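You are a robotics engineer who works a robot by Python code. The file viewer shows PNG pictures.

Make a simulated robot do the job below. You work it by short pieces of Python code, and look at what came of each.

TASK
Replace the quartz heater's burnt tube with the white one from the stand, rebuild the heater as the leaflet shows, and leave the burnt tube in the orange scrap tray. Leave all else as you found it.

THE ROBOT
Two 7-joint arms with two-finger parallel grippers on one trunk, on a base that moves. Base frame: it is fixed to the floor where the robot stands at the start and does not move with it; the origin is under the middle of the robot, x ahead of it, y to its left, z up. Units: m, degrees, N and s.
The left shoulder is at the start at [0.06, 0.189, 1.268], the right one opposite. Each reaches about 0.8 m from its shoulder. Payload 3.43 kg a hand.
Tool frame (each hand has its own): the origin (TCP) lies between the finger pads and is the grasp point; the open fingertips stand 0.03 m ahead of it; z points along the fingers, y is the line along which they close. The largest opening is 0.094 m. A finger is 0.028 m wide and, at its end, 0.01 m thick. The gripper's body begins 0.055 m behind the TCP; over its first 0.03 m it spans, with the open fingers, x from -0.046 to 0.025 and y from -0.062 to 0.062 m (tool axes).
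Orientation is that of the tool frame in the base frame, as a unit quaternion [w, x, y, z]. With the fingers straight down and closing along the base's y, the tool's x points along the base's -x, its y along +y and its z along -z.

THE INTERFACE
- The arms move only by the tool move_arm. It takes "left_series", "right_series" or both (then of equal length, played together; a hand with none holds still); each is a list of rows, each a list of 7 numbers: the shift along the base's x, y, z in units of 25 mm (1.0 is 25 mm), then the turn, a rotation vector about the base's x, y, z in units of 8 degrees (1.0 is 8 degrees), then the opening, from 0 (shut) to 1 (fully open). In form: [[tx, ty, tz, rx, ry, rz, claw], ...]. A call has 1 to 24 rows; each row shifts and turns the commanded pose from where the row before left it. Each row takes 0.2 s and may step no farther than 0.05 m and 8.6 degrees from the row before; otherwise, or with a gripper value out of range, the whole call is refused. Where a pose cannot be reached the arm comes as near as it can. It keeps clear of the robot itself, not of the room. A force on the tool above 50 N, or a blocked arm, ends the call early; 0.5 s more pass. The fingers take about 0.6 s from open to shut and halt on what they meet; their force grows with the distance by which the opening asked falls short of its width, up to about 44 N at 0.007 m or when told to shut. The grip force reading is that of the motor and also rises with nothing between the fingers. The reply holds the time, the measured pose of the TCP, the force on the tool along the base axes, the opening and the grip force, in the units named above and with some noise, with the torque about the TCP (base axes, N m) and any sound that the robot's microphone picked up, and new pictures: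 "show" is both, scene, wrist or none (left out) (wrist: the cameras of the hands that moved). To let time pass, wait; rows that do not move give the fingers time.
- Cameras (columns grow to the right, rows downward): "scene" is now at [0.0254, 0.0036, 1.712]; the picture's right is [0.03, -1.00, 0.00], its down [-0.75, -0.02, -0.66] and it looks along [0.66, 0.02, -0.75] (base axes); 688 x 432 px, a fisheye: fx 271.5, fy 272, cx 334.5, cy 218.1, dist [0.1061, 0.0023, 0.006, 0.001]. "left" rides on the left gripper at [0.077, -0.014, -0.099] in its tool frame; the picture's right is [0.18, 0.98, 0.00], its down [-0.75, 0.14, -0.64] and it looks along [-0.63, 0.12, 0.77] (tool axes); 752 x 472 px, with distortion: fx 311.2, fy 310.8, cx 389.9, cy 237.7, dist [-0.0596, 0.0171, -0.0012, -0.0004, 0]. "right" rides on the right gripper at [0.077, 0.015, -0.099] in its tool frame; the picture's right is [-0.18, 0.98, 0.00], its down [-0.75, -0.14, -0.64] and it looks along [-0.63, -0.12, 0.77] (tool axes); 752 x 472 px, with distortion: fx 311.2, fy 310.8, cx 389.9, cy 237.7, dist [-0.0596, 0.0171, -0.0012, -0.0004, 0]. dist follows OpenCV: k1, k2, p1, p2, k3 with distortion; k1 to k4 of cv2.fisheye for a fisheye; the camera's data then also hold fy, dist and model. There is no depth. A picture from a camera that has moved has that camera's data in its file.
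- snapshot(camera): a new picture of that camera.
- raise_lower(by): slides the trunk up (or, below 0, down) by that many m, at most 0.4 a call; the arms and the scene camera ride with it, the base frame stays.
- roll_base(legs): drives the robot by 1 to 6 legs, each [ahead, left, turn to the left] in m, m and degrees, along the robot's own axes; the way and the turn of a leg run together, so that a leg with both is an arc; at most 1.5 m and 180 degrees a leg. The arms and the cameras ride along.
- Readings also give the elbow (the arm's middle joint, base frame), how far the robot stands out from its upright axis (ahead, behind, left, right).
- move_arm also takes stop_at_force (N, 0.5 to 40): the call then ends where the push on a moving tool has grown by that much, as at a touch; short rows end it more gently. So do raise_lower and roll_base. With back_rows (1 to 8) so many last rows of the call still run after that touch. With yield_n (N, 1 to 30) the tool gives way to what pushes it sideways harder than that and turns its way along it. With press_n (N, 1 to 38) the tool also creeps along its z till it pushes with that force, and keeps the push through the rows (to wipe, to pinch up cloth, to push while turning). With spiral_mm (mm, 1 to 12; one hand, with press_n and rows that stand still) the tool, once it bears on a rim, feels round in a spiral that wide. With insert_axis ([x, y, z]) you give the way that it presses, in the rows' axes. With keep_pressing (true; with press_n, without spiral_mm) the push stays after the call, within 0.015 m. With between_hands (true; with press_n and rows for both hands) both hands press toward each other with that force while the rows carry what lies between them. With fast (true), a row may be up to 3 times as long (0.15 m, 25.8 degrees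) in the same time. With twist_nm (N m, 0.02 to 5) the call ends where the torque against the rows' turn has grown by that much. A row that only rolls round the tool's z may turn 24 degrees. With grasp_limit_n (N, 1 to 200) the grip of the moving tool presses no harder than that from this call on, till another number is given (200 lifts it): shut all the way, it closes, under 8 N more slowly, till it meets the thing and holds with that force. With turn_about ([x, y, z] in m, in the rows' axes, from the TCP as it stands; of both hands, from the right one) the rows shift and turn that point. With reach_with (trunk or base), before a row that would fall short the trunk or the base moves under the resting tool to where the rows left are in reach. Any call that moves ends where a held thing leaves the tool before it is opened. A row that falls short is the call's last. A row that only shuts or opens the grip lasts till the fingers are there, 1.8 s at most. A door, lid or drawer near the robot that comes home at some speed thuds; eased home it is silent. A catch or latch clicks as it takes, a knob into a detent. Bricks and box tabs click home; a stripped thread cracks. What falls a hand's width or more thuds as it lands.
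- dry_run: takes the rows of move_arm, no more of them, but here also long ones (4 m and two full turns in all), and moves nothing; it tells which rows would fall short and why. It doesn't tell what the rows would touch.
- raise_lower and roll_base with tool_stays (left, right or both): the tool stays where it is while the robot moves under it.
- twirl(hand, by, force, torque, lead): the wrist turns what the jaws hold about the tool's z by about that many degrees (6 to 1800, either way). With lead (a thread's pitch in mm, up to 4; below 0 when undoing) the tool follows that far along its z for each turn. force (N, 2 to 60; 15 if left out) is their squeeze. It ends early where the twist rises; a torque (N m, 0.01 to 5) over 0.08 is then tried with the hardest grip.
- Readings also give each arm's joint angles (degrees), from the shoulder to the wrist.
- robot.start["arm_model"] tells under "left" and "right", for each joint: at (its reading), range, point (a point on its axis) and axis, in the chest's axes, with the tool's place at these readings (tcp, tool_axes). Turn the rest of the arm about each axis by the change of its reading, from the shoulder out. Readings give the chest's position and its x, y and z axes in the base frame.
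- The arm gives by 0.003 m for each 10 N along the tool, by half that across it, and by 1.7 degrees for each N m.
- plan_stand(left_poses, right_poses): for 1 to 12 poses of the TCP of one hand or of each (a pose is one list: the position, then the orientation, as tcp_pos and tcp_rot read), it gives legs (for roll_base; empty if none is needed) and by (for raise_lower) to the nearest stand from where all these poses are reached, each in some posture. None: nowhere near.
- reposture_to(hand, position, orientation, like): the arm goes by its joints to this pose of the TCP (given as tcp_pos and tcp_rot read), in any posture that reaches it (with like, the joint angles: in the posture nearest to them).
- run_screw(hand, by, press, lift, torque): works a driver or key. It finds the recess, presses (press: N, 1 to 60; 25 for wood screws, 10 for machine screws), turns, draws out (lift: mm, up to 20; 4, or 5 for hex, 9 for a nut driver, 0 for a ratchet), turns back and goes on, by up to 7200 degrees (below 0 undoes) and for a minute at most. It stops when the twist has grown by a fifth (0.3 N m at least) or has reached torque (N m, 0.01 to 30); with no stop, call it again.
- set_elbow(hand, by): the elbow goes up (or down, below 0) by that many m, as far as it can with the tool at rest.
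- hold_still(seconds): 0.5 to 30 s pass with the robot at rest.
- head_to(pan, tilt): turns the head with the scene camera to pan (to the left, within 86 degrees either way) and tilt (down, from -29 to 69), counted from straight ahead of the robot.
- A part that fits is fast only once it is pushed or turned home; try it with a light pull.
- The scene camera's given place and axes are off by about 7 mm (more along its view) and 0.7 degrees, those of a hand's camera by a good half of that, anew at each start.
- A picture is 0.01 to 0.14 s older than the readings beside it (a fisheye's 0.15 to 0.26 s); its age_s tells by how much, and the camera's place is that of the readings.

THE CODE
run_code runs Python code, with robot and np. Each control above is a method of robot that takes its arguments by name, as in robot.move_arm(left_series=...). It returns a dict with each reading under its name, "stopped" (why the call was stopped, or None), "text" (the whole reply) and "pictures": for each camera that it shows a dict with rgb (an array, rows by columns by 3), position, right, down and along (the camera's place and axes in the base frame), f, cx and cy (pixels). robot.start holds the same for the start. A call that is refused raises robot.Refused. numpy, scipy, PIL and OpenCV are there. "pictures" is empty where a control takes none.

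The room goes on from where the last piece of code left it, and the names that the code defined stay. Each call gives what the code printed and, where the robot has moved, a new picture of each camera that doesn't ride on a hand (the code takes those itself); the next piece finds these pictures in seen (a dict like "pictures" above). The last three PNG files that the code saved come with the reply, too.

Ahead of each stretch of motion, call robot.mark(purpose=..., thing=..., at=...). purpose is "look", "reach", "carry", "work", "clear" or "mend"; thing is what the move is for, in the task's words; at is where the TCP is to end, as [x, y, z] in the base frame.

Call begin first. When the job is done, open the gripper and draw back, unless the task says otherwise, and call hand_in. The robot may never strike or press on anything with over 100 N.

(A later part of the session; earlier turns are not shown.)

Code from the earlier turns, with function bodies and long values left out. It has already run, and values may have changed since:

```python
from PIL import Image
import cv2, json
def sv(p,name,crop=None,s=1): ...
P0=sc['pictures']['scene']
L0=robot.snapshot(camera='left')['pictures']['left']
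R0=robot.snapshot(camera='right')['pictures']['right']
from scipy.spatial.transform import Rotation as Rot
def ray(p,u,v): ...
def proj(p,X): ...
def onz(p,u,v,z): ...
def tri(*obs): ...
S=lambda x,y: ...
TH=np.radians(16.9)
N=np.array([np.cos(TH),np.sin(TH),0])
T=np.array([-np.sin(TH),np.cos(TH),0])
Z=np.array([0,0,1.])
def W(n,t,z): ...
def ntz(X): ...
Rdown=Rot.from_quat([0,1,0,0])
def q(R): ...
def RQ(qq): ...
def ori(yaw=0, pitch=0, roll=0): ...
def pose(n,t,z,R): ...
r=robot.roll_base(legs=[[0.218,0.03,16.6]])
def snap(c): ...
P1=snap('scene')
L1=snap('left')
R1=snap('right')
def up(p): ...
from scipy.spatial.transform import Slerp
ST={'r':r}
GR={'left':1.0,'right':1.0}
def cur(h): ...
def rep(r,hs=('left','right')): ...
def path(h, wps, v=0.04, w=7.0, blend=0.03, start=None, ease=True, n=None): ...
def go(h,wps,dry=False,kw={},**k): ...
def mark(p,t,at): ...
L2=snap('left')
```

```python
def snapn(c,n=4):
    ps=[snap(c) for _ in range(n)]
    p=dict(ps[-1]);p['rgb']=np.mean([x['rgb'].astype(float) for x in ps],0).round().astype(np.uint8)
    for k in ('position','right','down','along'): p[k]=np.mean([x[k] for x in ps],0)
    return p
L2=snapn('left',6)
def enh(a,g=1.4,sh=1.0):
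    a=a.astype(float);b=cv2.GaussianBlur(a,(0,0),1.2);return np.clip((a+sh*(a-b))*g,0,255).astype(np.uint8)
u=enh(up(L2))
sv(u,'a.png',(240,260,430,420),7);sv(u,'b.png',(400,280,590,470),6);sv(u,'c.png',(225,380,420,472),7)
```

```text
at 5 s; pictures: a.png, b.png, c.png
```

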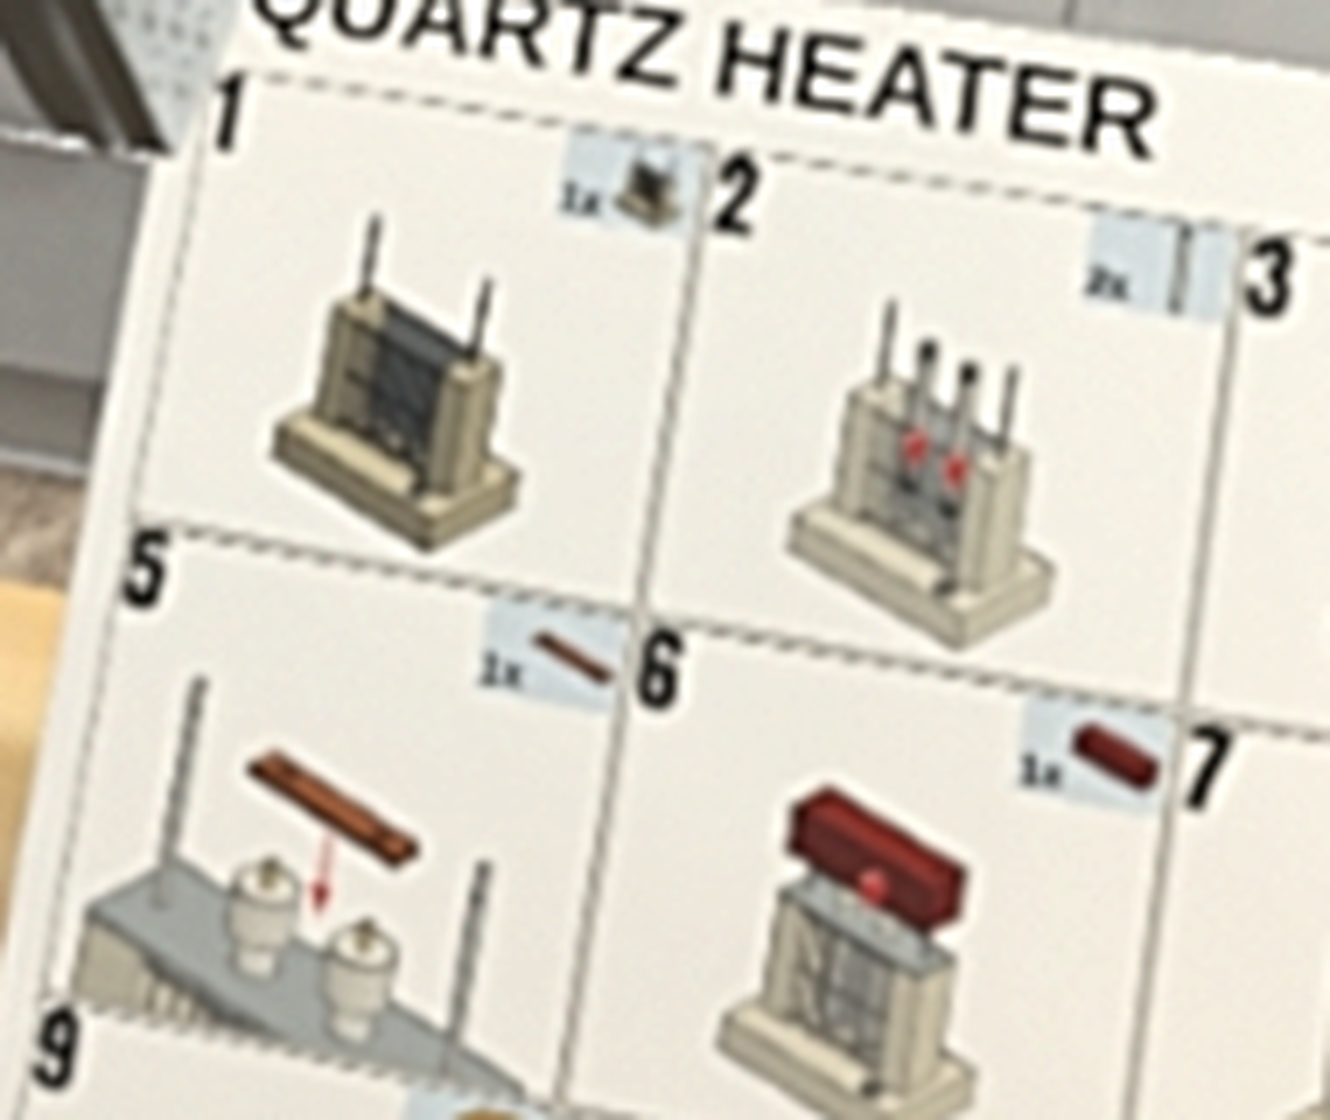

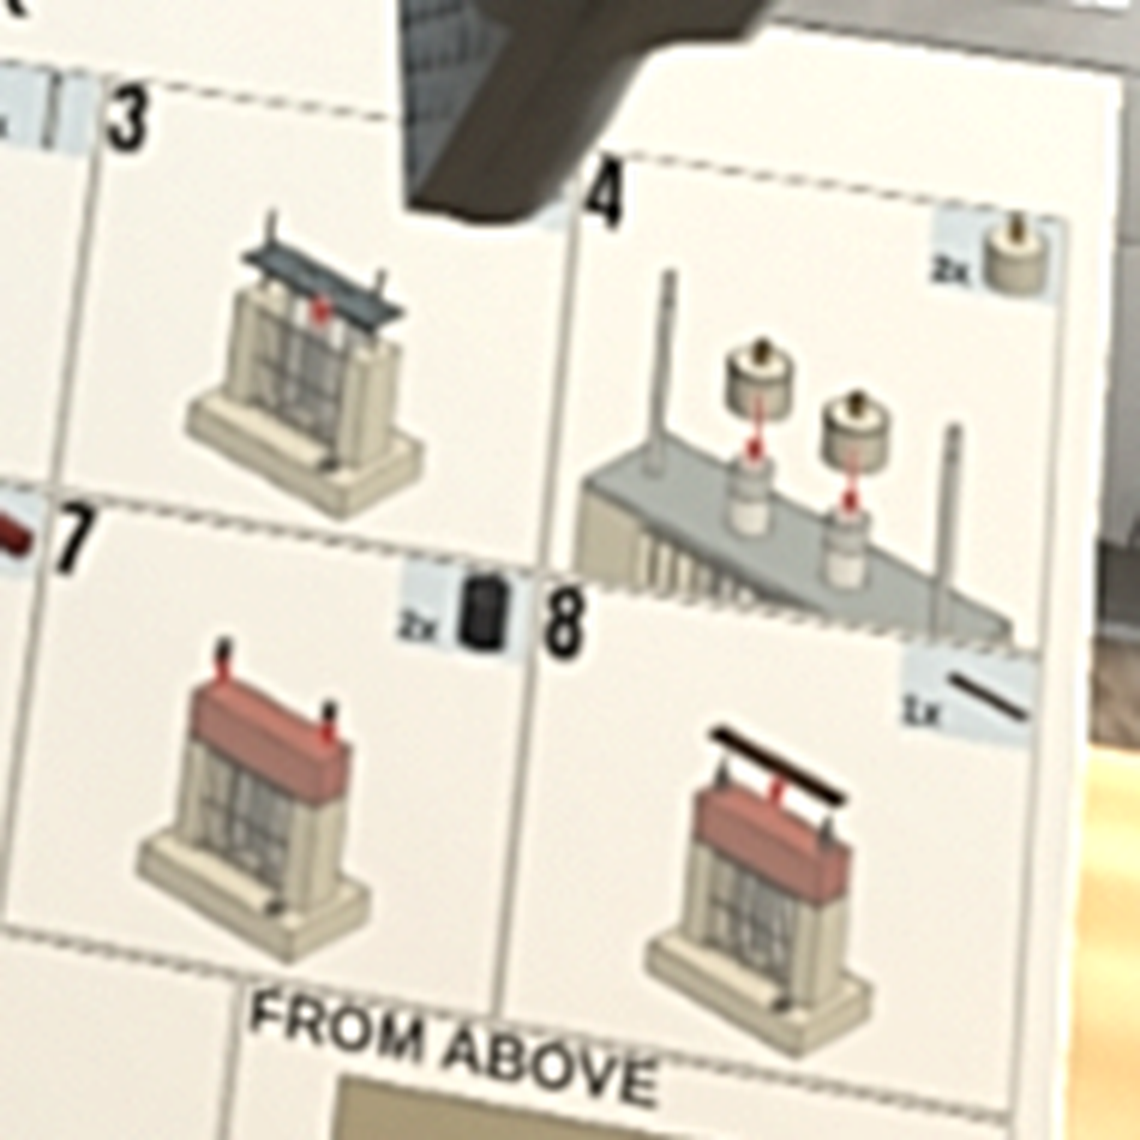

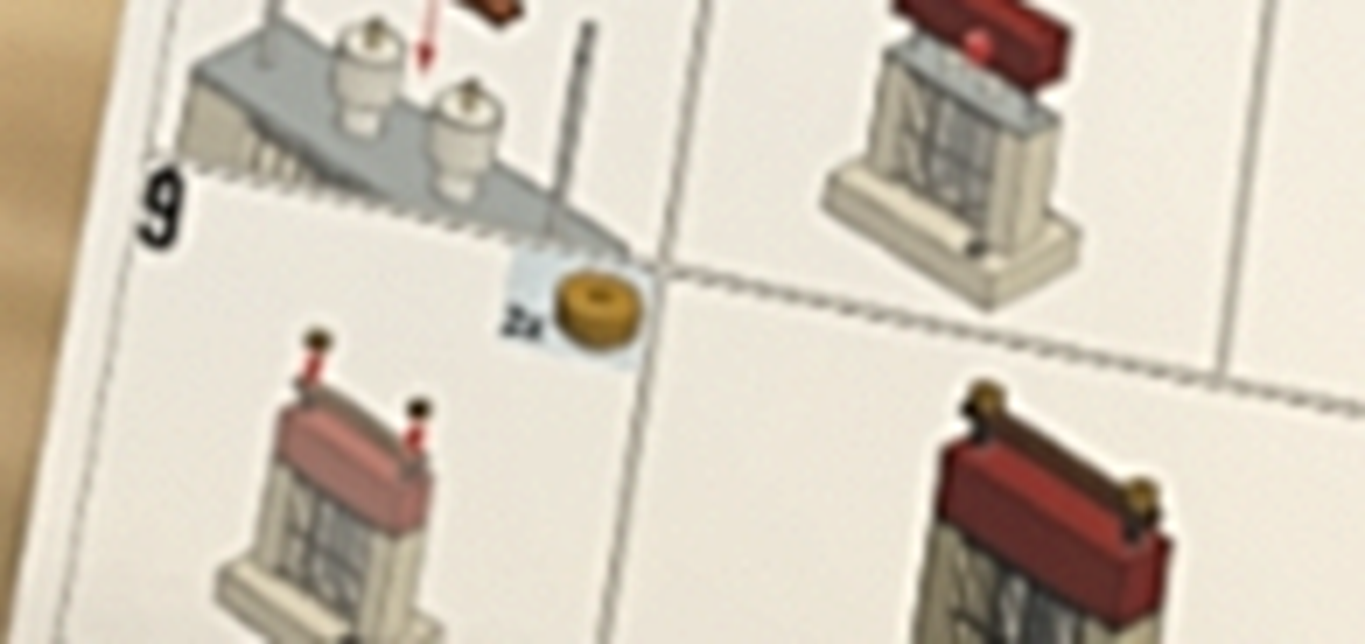

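```python
R1=snapn('right',6)
from PIL import ImageDraw
def tool2base(h,X,r=None):
    r=r or ST['r']; return np.array(r[h+'_tcp_pos'])+RQ(r[h+'_tcp_rot']).apply(X)
def view(p,name,c,half=40,s=10,pts=None,g=1.0,flip=True,grid=10):
    # c = raw pixel centre ; labels are raw pixel coords
    hx,hy=(half,half) if np.isscalar(half) else half
    x0,y0=int(round(c[0]-hx)),int(round(c[1]-hy))
    a=enh(p['rgb'],g,0.6)
    im=Image.fromarray(a).crop((x0,y0,x0+2*hx,y0+2*hy)).resize((2*hx*s,2*hy*s),Image.BICUBIC)
    if flip: im=im.rotate(180)
    d=ImageDraw.Draw(im)
    def f(u,v):
        X,Y=(u-x0+.5)*s,(v-y0+.5)*s
        return (im.width-X,im.height-Y) if flip else (X,Y)
    for u in range((x0//grid+1)*grid,x0+2*hx,grid):
        X,_=f(u,0);d.line([X,0,X,10],fill=(0,255,255));d.text((X+2,10),str(u),fill=(0,255,255))
    for v in range((y0//grid+1)*grid,y0+2*hy,grid):
        _,Y=f(0,v);d.line([0,Y,10,Y],fill=(0,255,255));d.text((12,Y-5),str(v),fill=(0,255,255))
    if pts is not None:
        for u,v in pts:
            X,Y=f(u,v);d.ellipse([X-1.5,Y-1.5,X+1.5,Y+1.5],fill=(0,255,0))
    im.save(name)
    def inv(X,Y):
        if flip: X,Y=im.width-X,im.height-Y
        return (X/s+x0-.5,Y/s+y0-.5)
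    return inv
fp=np.array([[x,y,z] for y in(-.047,.047) for x in (-.014,0,.014) for z in(0.03,0.02,0.01,0,-.01)])
iL=view(L2,'a.png',(385,230),(160,75),4,proj(L2,tool2base('left',fp)),g=1.6)
iR=view(R1,'b.png',(400,215),(160,75),4,proj(R1,tool2base('right',fp)),g=1.3)
iR1=view(R1,'c.png',(455,165),(100,70),7)
```

```text
at 5 s; pictures: a.png, b.png, c.png
```

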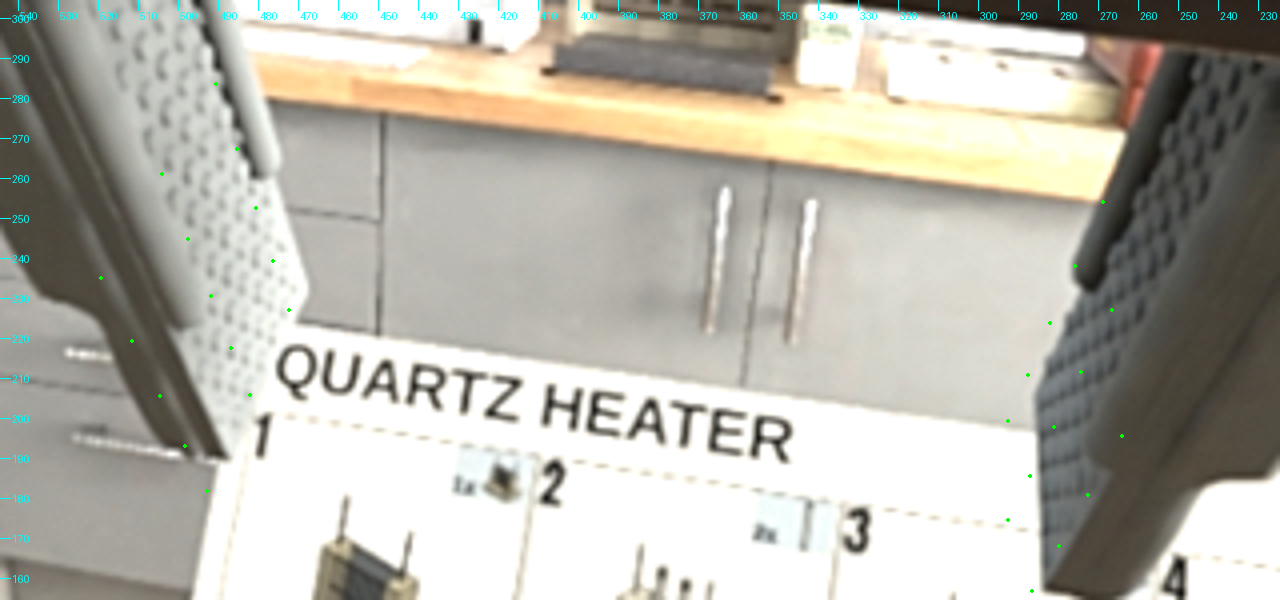

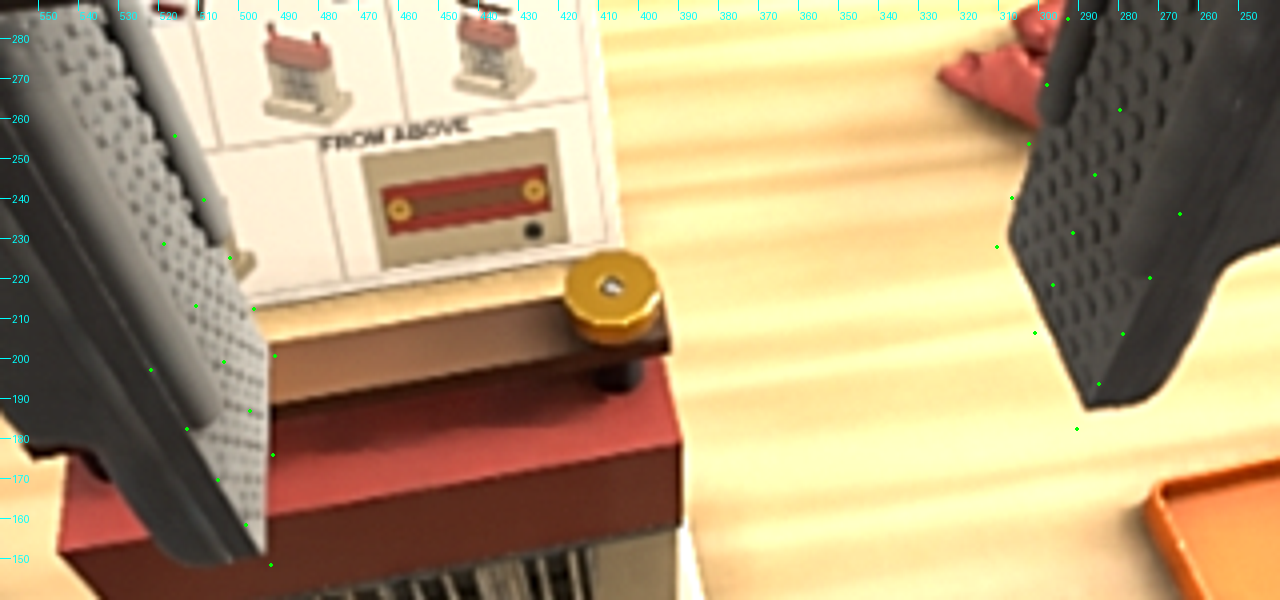

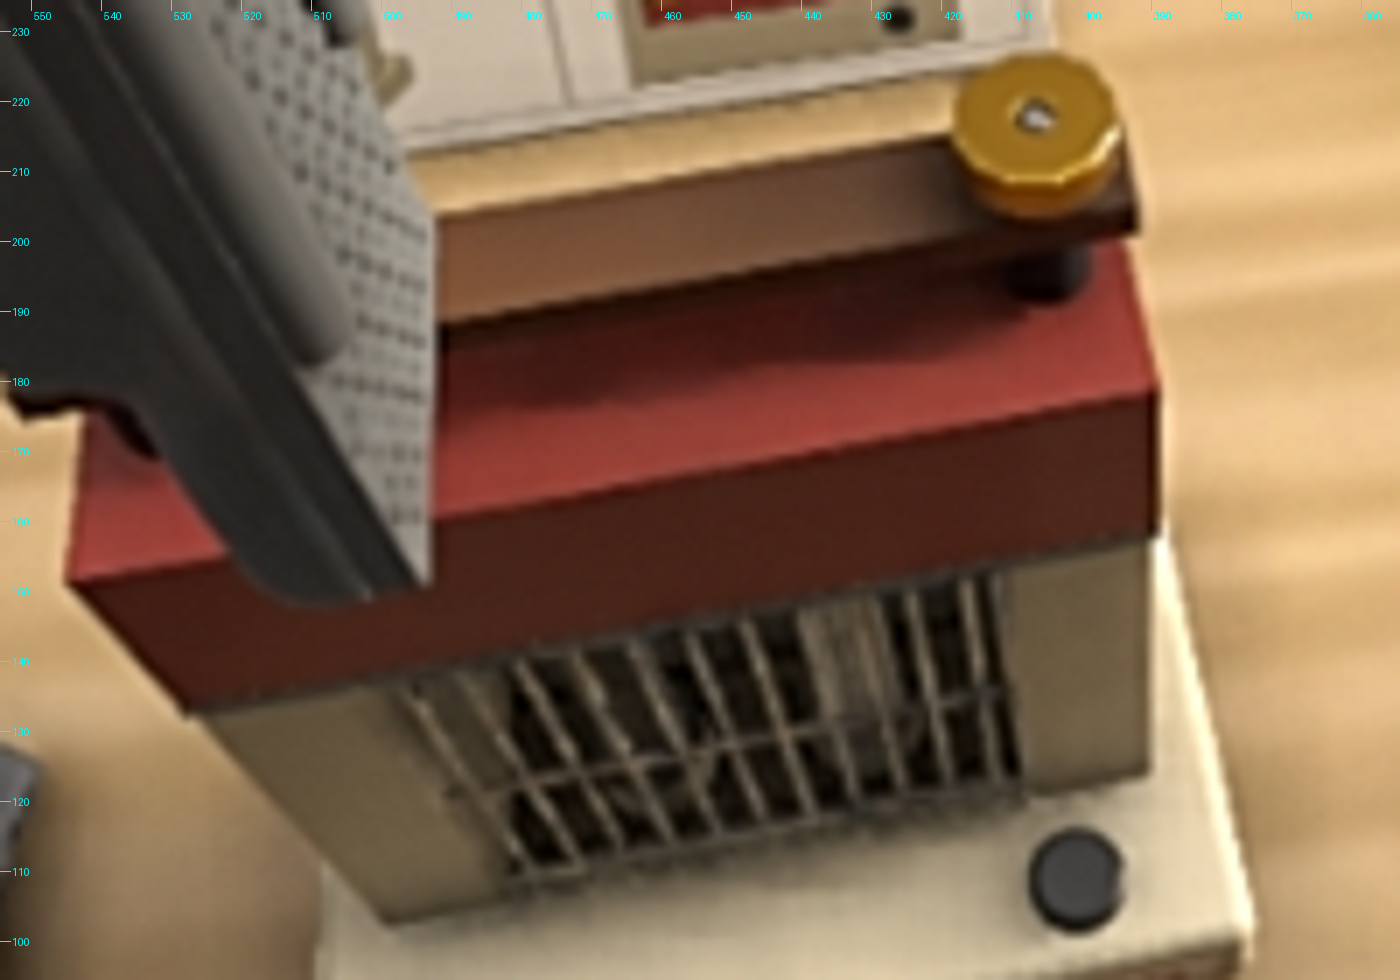

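```python
PIC={'L0':L0,'R0':R0,'P0':P0,'L1':L1,'R1':R1,'L2':L2}
def keep(name,n=4):
    c={'L':'left','R':'right','P':'scene'}[name[0]]
    p=snapn(c,n);PIC[name]=p;p['r']=ST['r'];return p
L2['r']=ST['r'];R1['r']=ST['r'];keep('P1')
mark('reach','left nut',(0.688,0.05,1.17))
r=robot.raise_lower(by=0.08);ST['r']=r;rep(r)
keep('L3');keep('R2');keep('P2')
go('left',[((0.688,0.05,1.17),ori(0,0),0.06)],dry=True)
```

```text
left ntz [0.8206 0.1198 1.2484] yaw/pitch/roll [-0.  29.9  0.1] F [ 1.  -0.3 -0.5] Tq [0.   0.   0.02] w 0.0939 g 0.1 J [-8.6, 33.9, 5.3, 92.4, -13.8, 19.3, 20.7]
right ntz [ 0.5589 -0.0949  1.3287] yaw/pitch/roll [-0.2 -0.1 -0.1] F [ 0.  -0.6  0.2] Tq [ 0.01 -0.01 -0.01] w 0.0941 g 0.1 J [-19.3, 2.1, 1.7, 121.1, 0.0, 55.1, 19.3]
t 6.8 stopped None chest z 1.3467 []
6 every row is in reach
at 7 s; pictures: scene
```

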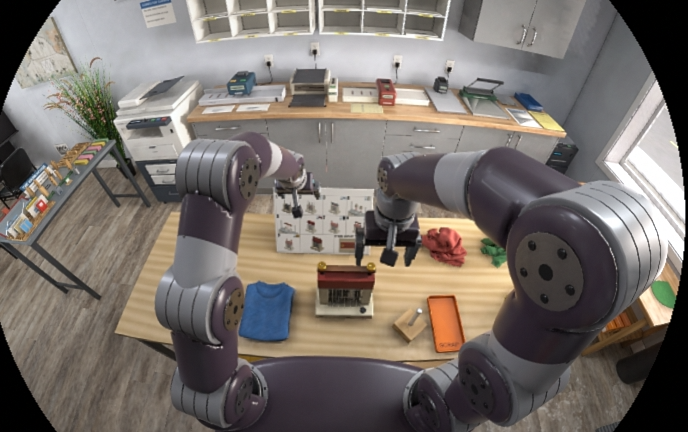

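```python
go('left',[((0.688,0.05,1.16),ori(0,0),0.06)])
keep('L4',6);sv(up(PIC['L4']),'a.png',s=2)
```

```text
left ntz [0.6854 0.0504 1.1635] yaw/pitch/roll [ 0.1 -0.   0. ] F [0.7 0.7 0.1] Tq [0.   0.05 0.02] w 0.0597 g 0.1 J [-18.4, 36.8, 8.8, 96.8, 0.2, 37.4, 18.5]
t 8.5 stopped None chest z 1.3468 ["left joints allow a turn about the tool's z of: [190.0, -150.0]"]
at 8 s; pictures: scene, a.png
```

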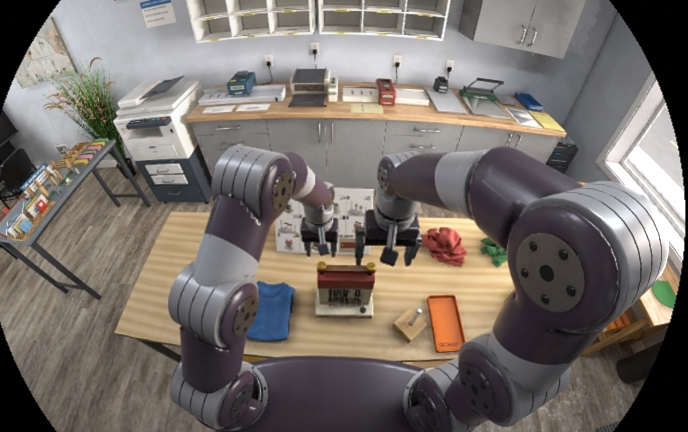

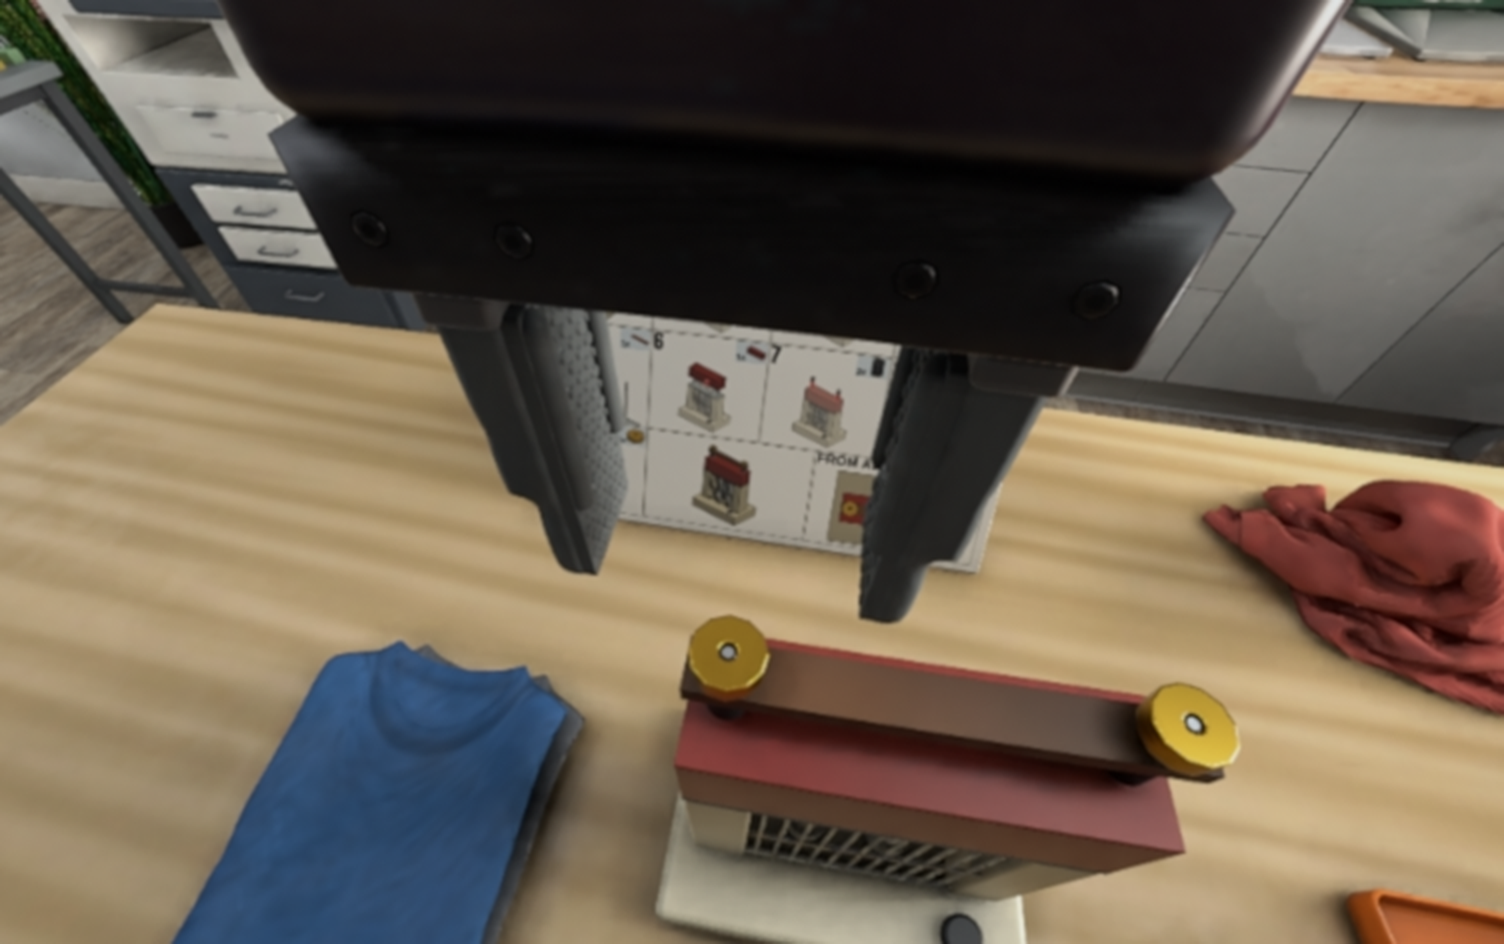

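```python
def campose(p): return np.array(p['position']),Rot.from_matrix(np.array([p['right'],p['down'],p['along']]).T)
MNT={}
for h,nm,rr in (('left','L0',robot.start),('left','L2',L2['r']),('left','L3',PIC['L3']['r']),('left','L4',PIC['L4']['r']),('right','R0',robot.start),('right','R1',R1['r']),('right','R2',PIC['R2']['r'])):
    c,Rc=campose(PIC[nm]);Rt=RQ(rr[h+'_tcp_rot'])
    print(nm,Rt.inv().apply(c-rr[h+'_tcp_pos']),(Rt.inv()*Rc).as_rotvec(degrees=True))
for i in range(4): print(ntz(snap('left')['position']))
L4=PIC['L4']
iL4=view(L4,'a.png',(275,95),(150,85),5,g=1.3)
iR2=view(PIC['R2'],'b.png',(440,140),(100,70),7)
iL1=view(L1,'c.png',(130,110),(125,90),5,g=1.3)
```

```text
L0 [ 0.0769 -0.0128 -0.0982] [-33.4073 -27.6045  75.9349]
L2 [ 0.0779 -0.0154 -0.1002] [-33.3748 -27.559   75.7175]
L3 [ 0.077  -0.0142 -0.0985] [-33.1829 -27.5236  75.8844]
L4 [ 0.0777 -0.0153 -0.0981] [-33.1245 -27.8018  75.7933]
R0 [ 0.0762  0.0126 -0.101 ] [-28.9647 -35.0957  96.0785]
R1 [ 0.0783  0.0128 -0.0996] [-29.102  -34.7697  95.9932]
R2 [ 0.078   0.0118 -0.1003] [-29.0304 -34.7982  96.0316]
[0.6077 0.0349 1.2616]
[0.6077 0.0349 1.2616]
[0.6077 0.0349 1.2616]
[0.6077 0.0349 1.2616]
at 8 s; pictures: a.png, b.png, c.png
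```

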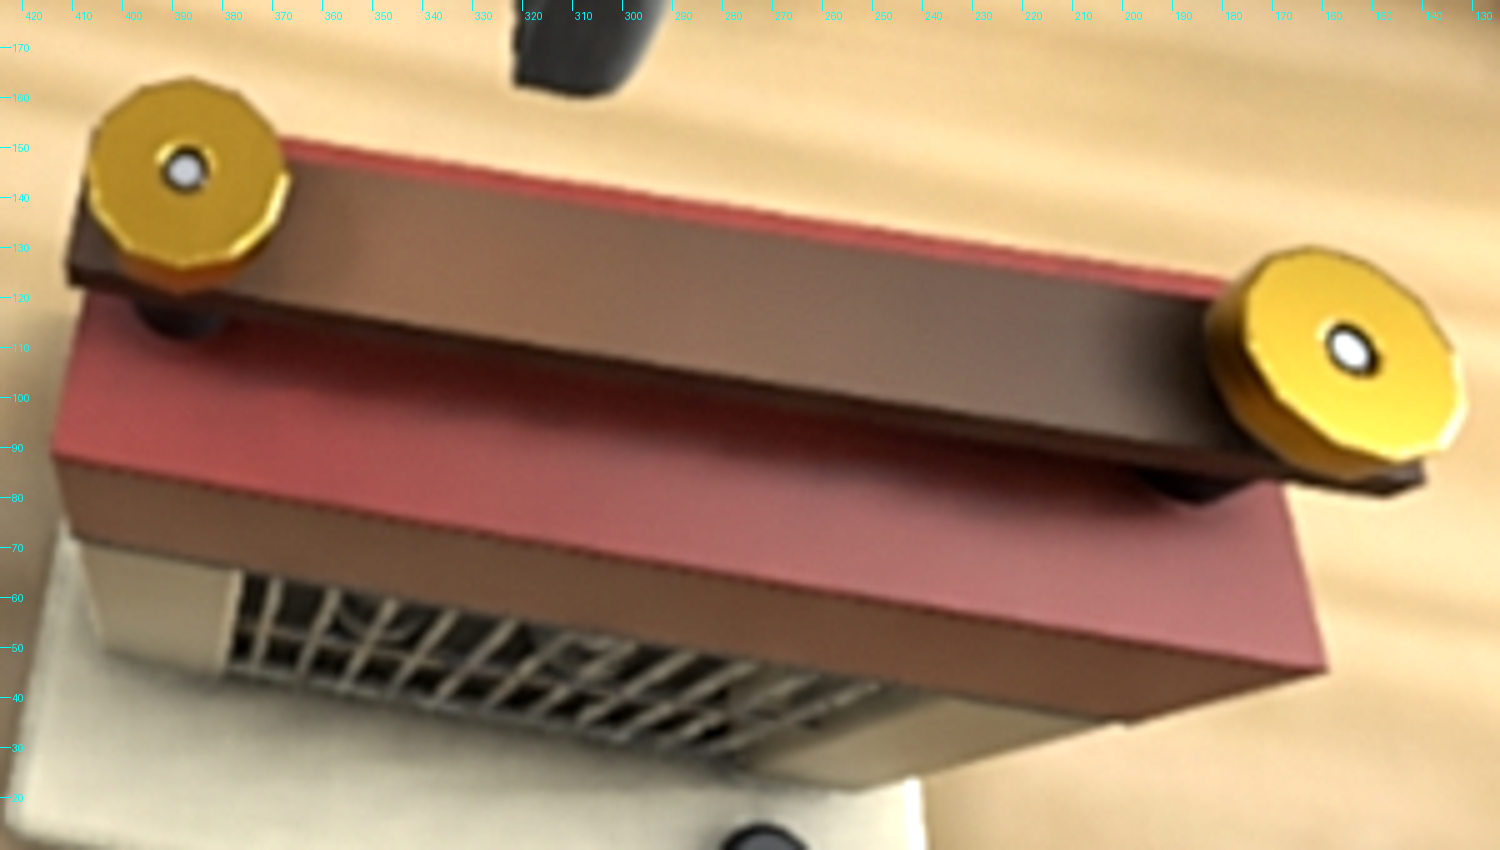

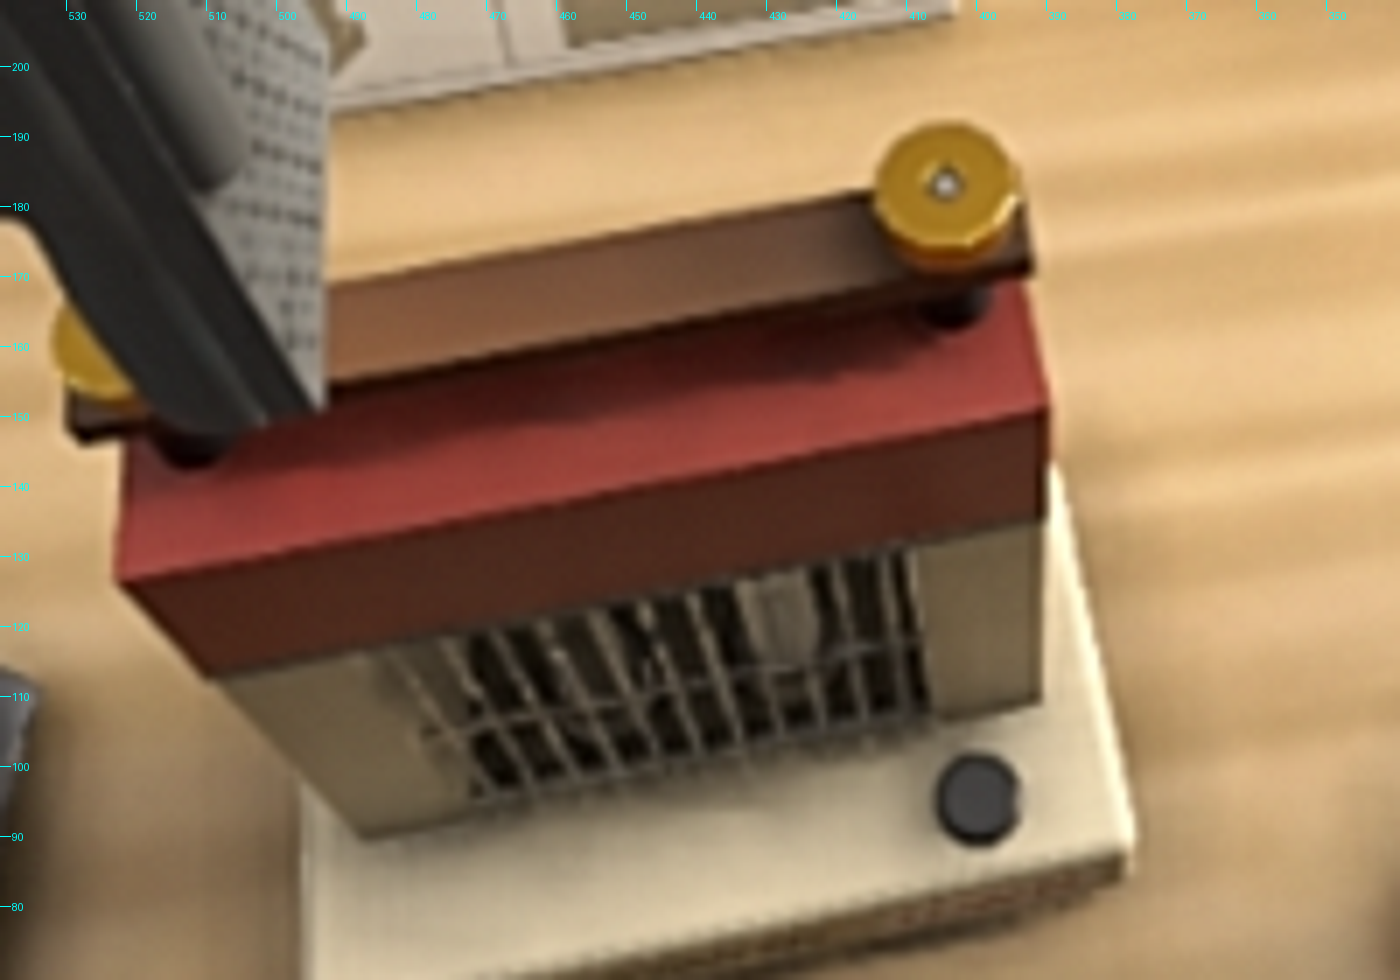

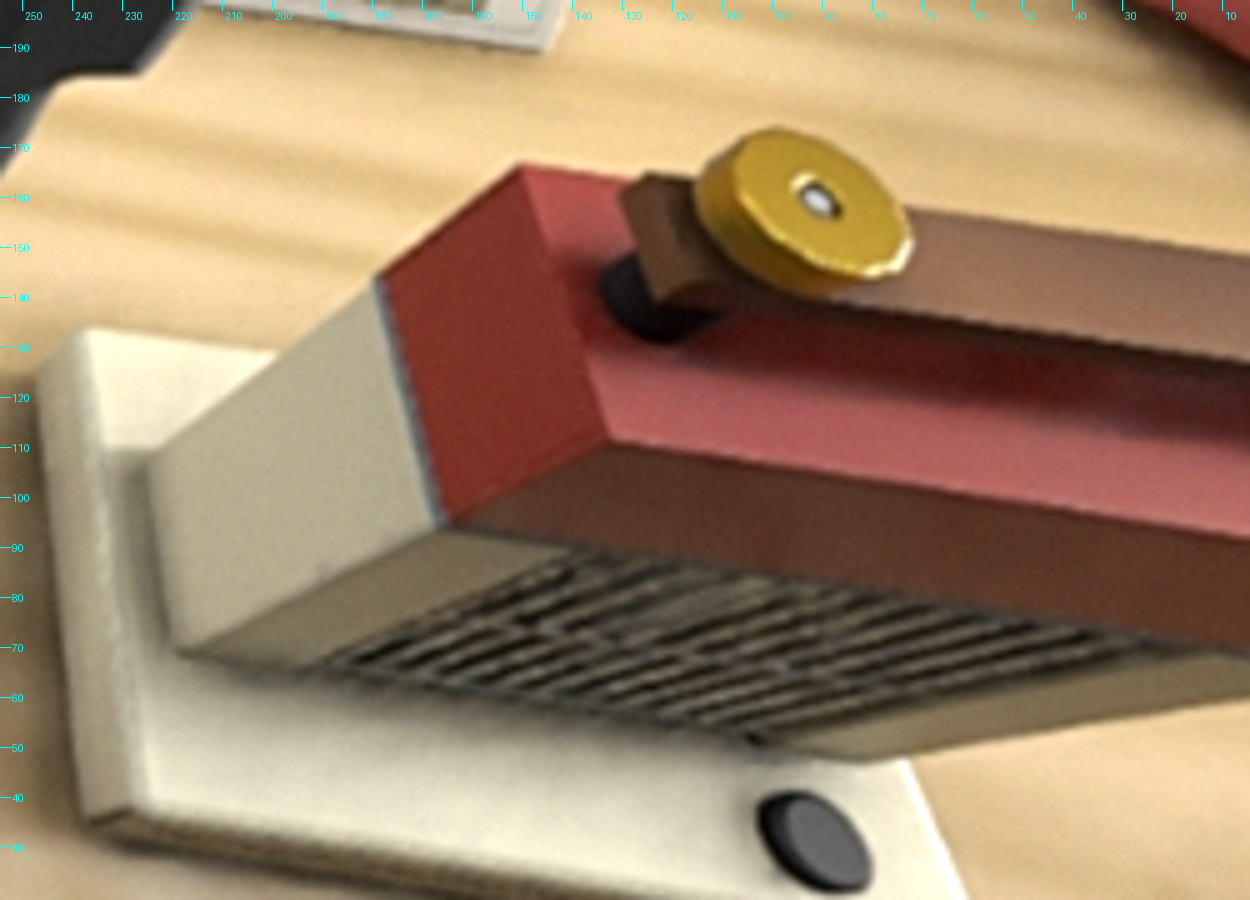

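```python
for rr in (L2['r'],PIC['L3']['r'],PIC['L4']['r']): print(rr['right_tcp_pos'],rr['right_tcp_rot'],rr['right_joint angles'],rr['chest position'],rr['robot x, y, heading'])
s=robot.snapshot(camera='right');print(s['text'],s['taken'],s['pictures']['right']['position'],PIC['R2']['position'])
OBS={}
def ob(pt,pic,uv): OBS.setdefault(pt,{})[pic]=uv
ob('rodL','L4',iL4(185,170));ob('rodR','L4',iL4(1351,350));ob('hoodTFL','L4',iL4(52,453));ob('hoodTFR','L4',iL4(1329,671));ob('hoodBFL','L4',iL4(72,537));ob('hoodBFR','L4',iL4(1130,725))
ob('rodR','R2',iR2(945,184));ob('hoodTFL','R2',iR2(116,583));ob('hoodTFR','R2',iR2(1048,406));ob('hoodBFL','R2',iR2(207,677));ob('hoodBFR','R2',iR2(1046,519));ob('bodyFL','R2',iR2(362,839));ob('bodyFR','R2',iR2(1042,701));ob('knob','R2',iR2(978,793))
ob('rodR','R1',iR1(1036,117));ob('hoodTFL','R1',iR1(66,582));ob('hoodTFR','R1',iR1(1159,386));ob('hoodBFL','R1',iR1(186,714));ob('hoodBFR','R1',iR1(1157,533));ob('bodyFL','R1',iR1(388,924));ob('bodyFR','R1',iR1(1149,773));ob('knob','R1',iR1(1078,873))
ob('rodL','L1',iL1(818,201));ob('hoodTFL','L1',iL1(609,437));ob('hoodBFL','L1',iL1(446,521));ob('hoodTBL','L1',iL1(520,164));ob('bodyFL','L1',iL1(176,654));ob('knob','L1',iL1(826,843))
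ob('bodyFL','L4',iL4(106,652));ob('bodyFR','L4',iL4(858,793))
for k,o in OBS.items():
    if len(o)>1:
        X,e=tri(*[(PIC[p],*uv) for p,uv in o.items()]);print(k,ntz(X),e)
```

```text
[0.5617, 0.0707, 1.2506] [-0.001, -0.145, 0.989, -0.001] [-19.3, 2.7, 0.6, 121.7, 0.0, 55.1, 19.3] [0.2116, 0.0626, 1.2674] [0.2108, 0.0607, 16.9]
[0.5623, 0.0717, 1.3287] [-0.001, -0.145, 0.989, -0.001] [-19.3, 2.1, 1.7, 121.1, 0.0, 55.1, 19.3] [0.2141, 0.0622, 1.3467] [0.2108, 0.0607, 16.9]
[0.5622, 0.0712, 1.3291] [-0.001, -0.145, 0.989, -0.001] [-19.2, 2.1, 1.7, 121.1, 0.0, 55.1, 19.2] [0.2138, 0.0617, 1.3468] [0.2108, 0.0607, 16.9]
taken  [0.4842 0.0603 1.4296] [0.4844 0.0608 1.4292]
rodL [0.6978 0.0496 1.0554] [0.0019, 0.0019]
rodR [ 0.6947 -0.1035  1.0586] [0.0025, 0.001, 0.0014]
hoodTFL [0.6658 0.0669 1.0104] [0.0032, 0.0028, 0.0031, 0.0045]
hoodTFR [ 0.6667 -0.119   1.0128] [0.003, 0.0015, 0.0016]
hoodBFL [0.6656 0.0661 0.9544] [0.0029, 0.0028, 0.0038, 0.0053]
hoodBFR [ 0.6664 -0.1186  0.9548] [0.0035, 0.0021, 0.0014]
bodyFL [0.6669 0.0653 0.8187] [0.0032, 0.004, 0.0051, 0.0039]
bodyFR [ 0.6668 -0.1176  0.8237] [0.0017, 0.0024, 0.0042]
knob [ 0.647  -0.0957  0.8245] [0.0022, 0.0029, 0.0051]
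at 8 s; pictures: none, as the robot has not moved
```

```python
from scipy.optimize import least_squares
from scipy.sparse import lil_matrix
def mkM(sg):
    a=np.radians(10.62)*sg;b=np.radians(39.95)
    rt=np.array([np.sin(a),np.cos(a),0]);f=np.array([-np.cos(a),np.sin(a),0])
    al=f*np.sin(b)+Z*np.cos(b);dn=np.cross(al,rt)
    return np.array([0.077,-0.0145*sg,-0.099]),Rot.from_matrix(np.array([rt,dn,al]).T)
MNT={'L':mkM(1),'R':mkM(-1)}
print(MNT['L'][1].as_rotvec(degrees=True),MNT['R'][1].as_rotvec(degrees=True))
def mask(nm):
    m=np.full(PIC[nm]['rgb'].shape[:2],255,np.uint8)
    if nm[0]=='L':
        for poly in ([(115,472),(130,290),(145,285),(580,325),(620,400),(650,472)],[(135,300),(235,145),(330,145),(320,310)],[(430,180),(510,175),(610,330),(440,330)]):
            cv2.fillPoly(m,[np.array(poly)],0)
    else:
        for poly in ([(115,472),(145,330),(600,275),(655,370),(660,472)],[(155,335),(260,175),(350,175),(340,320)],[(450,135),(540,135),(655,300),(470,300)]):
            cv2.fillPoly(m,[np.array(poly)],0)
    return m
sift=cv2.SIFT_create(contrastThreshold=0.015,enable_precise_upscale=True)
FE={}
def feat(nm):
    if nm not in FE:
        g=cv2.cvtColor(PIC[nm]['rgb'],cv2.COLOR_RGB2GRAY);g=cv2.createCLAHE(2,(4,4)).apply(g)
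        k,d=sift.detectAndCompute(g,mask(nm));d=np.sqrt(d/(d.sum(1,keepdims=True)+1e-9))
        FE[nm]=(np.array([x.pt for x in k]),d.astype(np.float32),np.array([x.size for x in k]))
    return FE[nm]
def match(a,b,thr=0.025):
    ka,da,sa=feat(a);kb,db,sb=feat(b);out=[]
    for m,n in cv2.BFMatcher().knnMatch(da,db,k=2):
        if m.distance<0.75*n.distance and sa[m.queryIdx]<10 and sb[m.trainIdx]<10:
            ua,ub=ka[m.queryIdx],kb[m.trainIdx]
            X,e=tri((PIC[a],*ua),(PIC[b],*ub))
            oa,ra=ray(PIC[a],*ua);ob_,rb=ray(PIC[b],*ub)
            d1,d2=(X-oa)@ra,(X-ob_)@rb
            if 0.15<d1<4 and 0.15<d2<4 and e[0]/d1<thr/2: out.append((ua,ub,X))
    return out
names=['L0','L1','L2','L3','L4','R0','R1','R2'];MT={}
for i,a in enumerate(names):
    for b in names[i+1:]:
        MT[a,b]=match(a,b)
print({k:len(v) for k,v in MT.items()})
iFL=view(L2,'a.png',(375,250),(230,125),3,g=2.5)
iFR=view(R1,'b.png',(395,250),(230,125),3,g=2.2)
```

```text
[-33.2515 -27.5961  75.9227] [-28.9751 -34.9131  96.0532]
{('L0', 'L1'): 10, ('L0', 'L2'): 20, ('L0', 'L3'): 15, ('L0', 'L4'): 18, ('L0', 'R0'): 38, ('L0', 'R1'): 70, ('L0', 'R2'): 54, ('L1', 'L2'): 16, ('L1', 'L3'): 23, ('L1', 'L4'): 72, ('L1', 'R0'): 13, ('L1', 'R1'): 26, ('L1', 'R2'): 35, ('L2', 'L3'): 508, ('L2', 'L4'): 59, ('L2', 'R0'): 59, ('L2', 'R1'): 7, ('L2', 'R2'): 46, ('L3', 'L4'): 49, ('L3', 'R0'): 56, ('L3', 'R1'): 5, ('L3', 'R2'): 27, ('L4', 'R0'): 1, ('L4', 'R1'): 33, ('L4', 'R2'): 32, ('R0', 'R1'): 45, ('R0', 'R2'): 61, ('R1', 'R2'): 497}
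at 8 s; pictures: a.png, b.png
```

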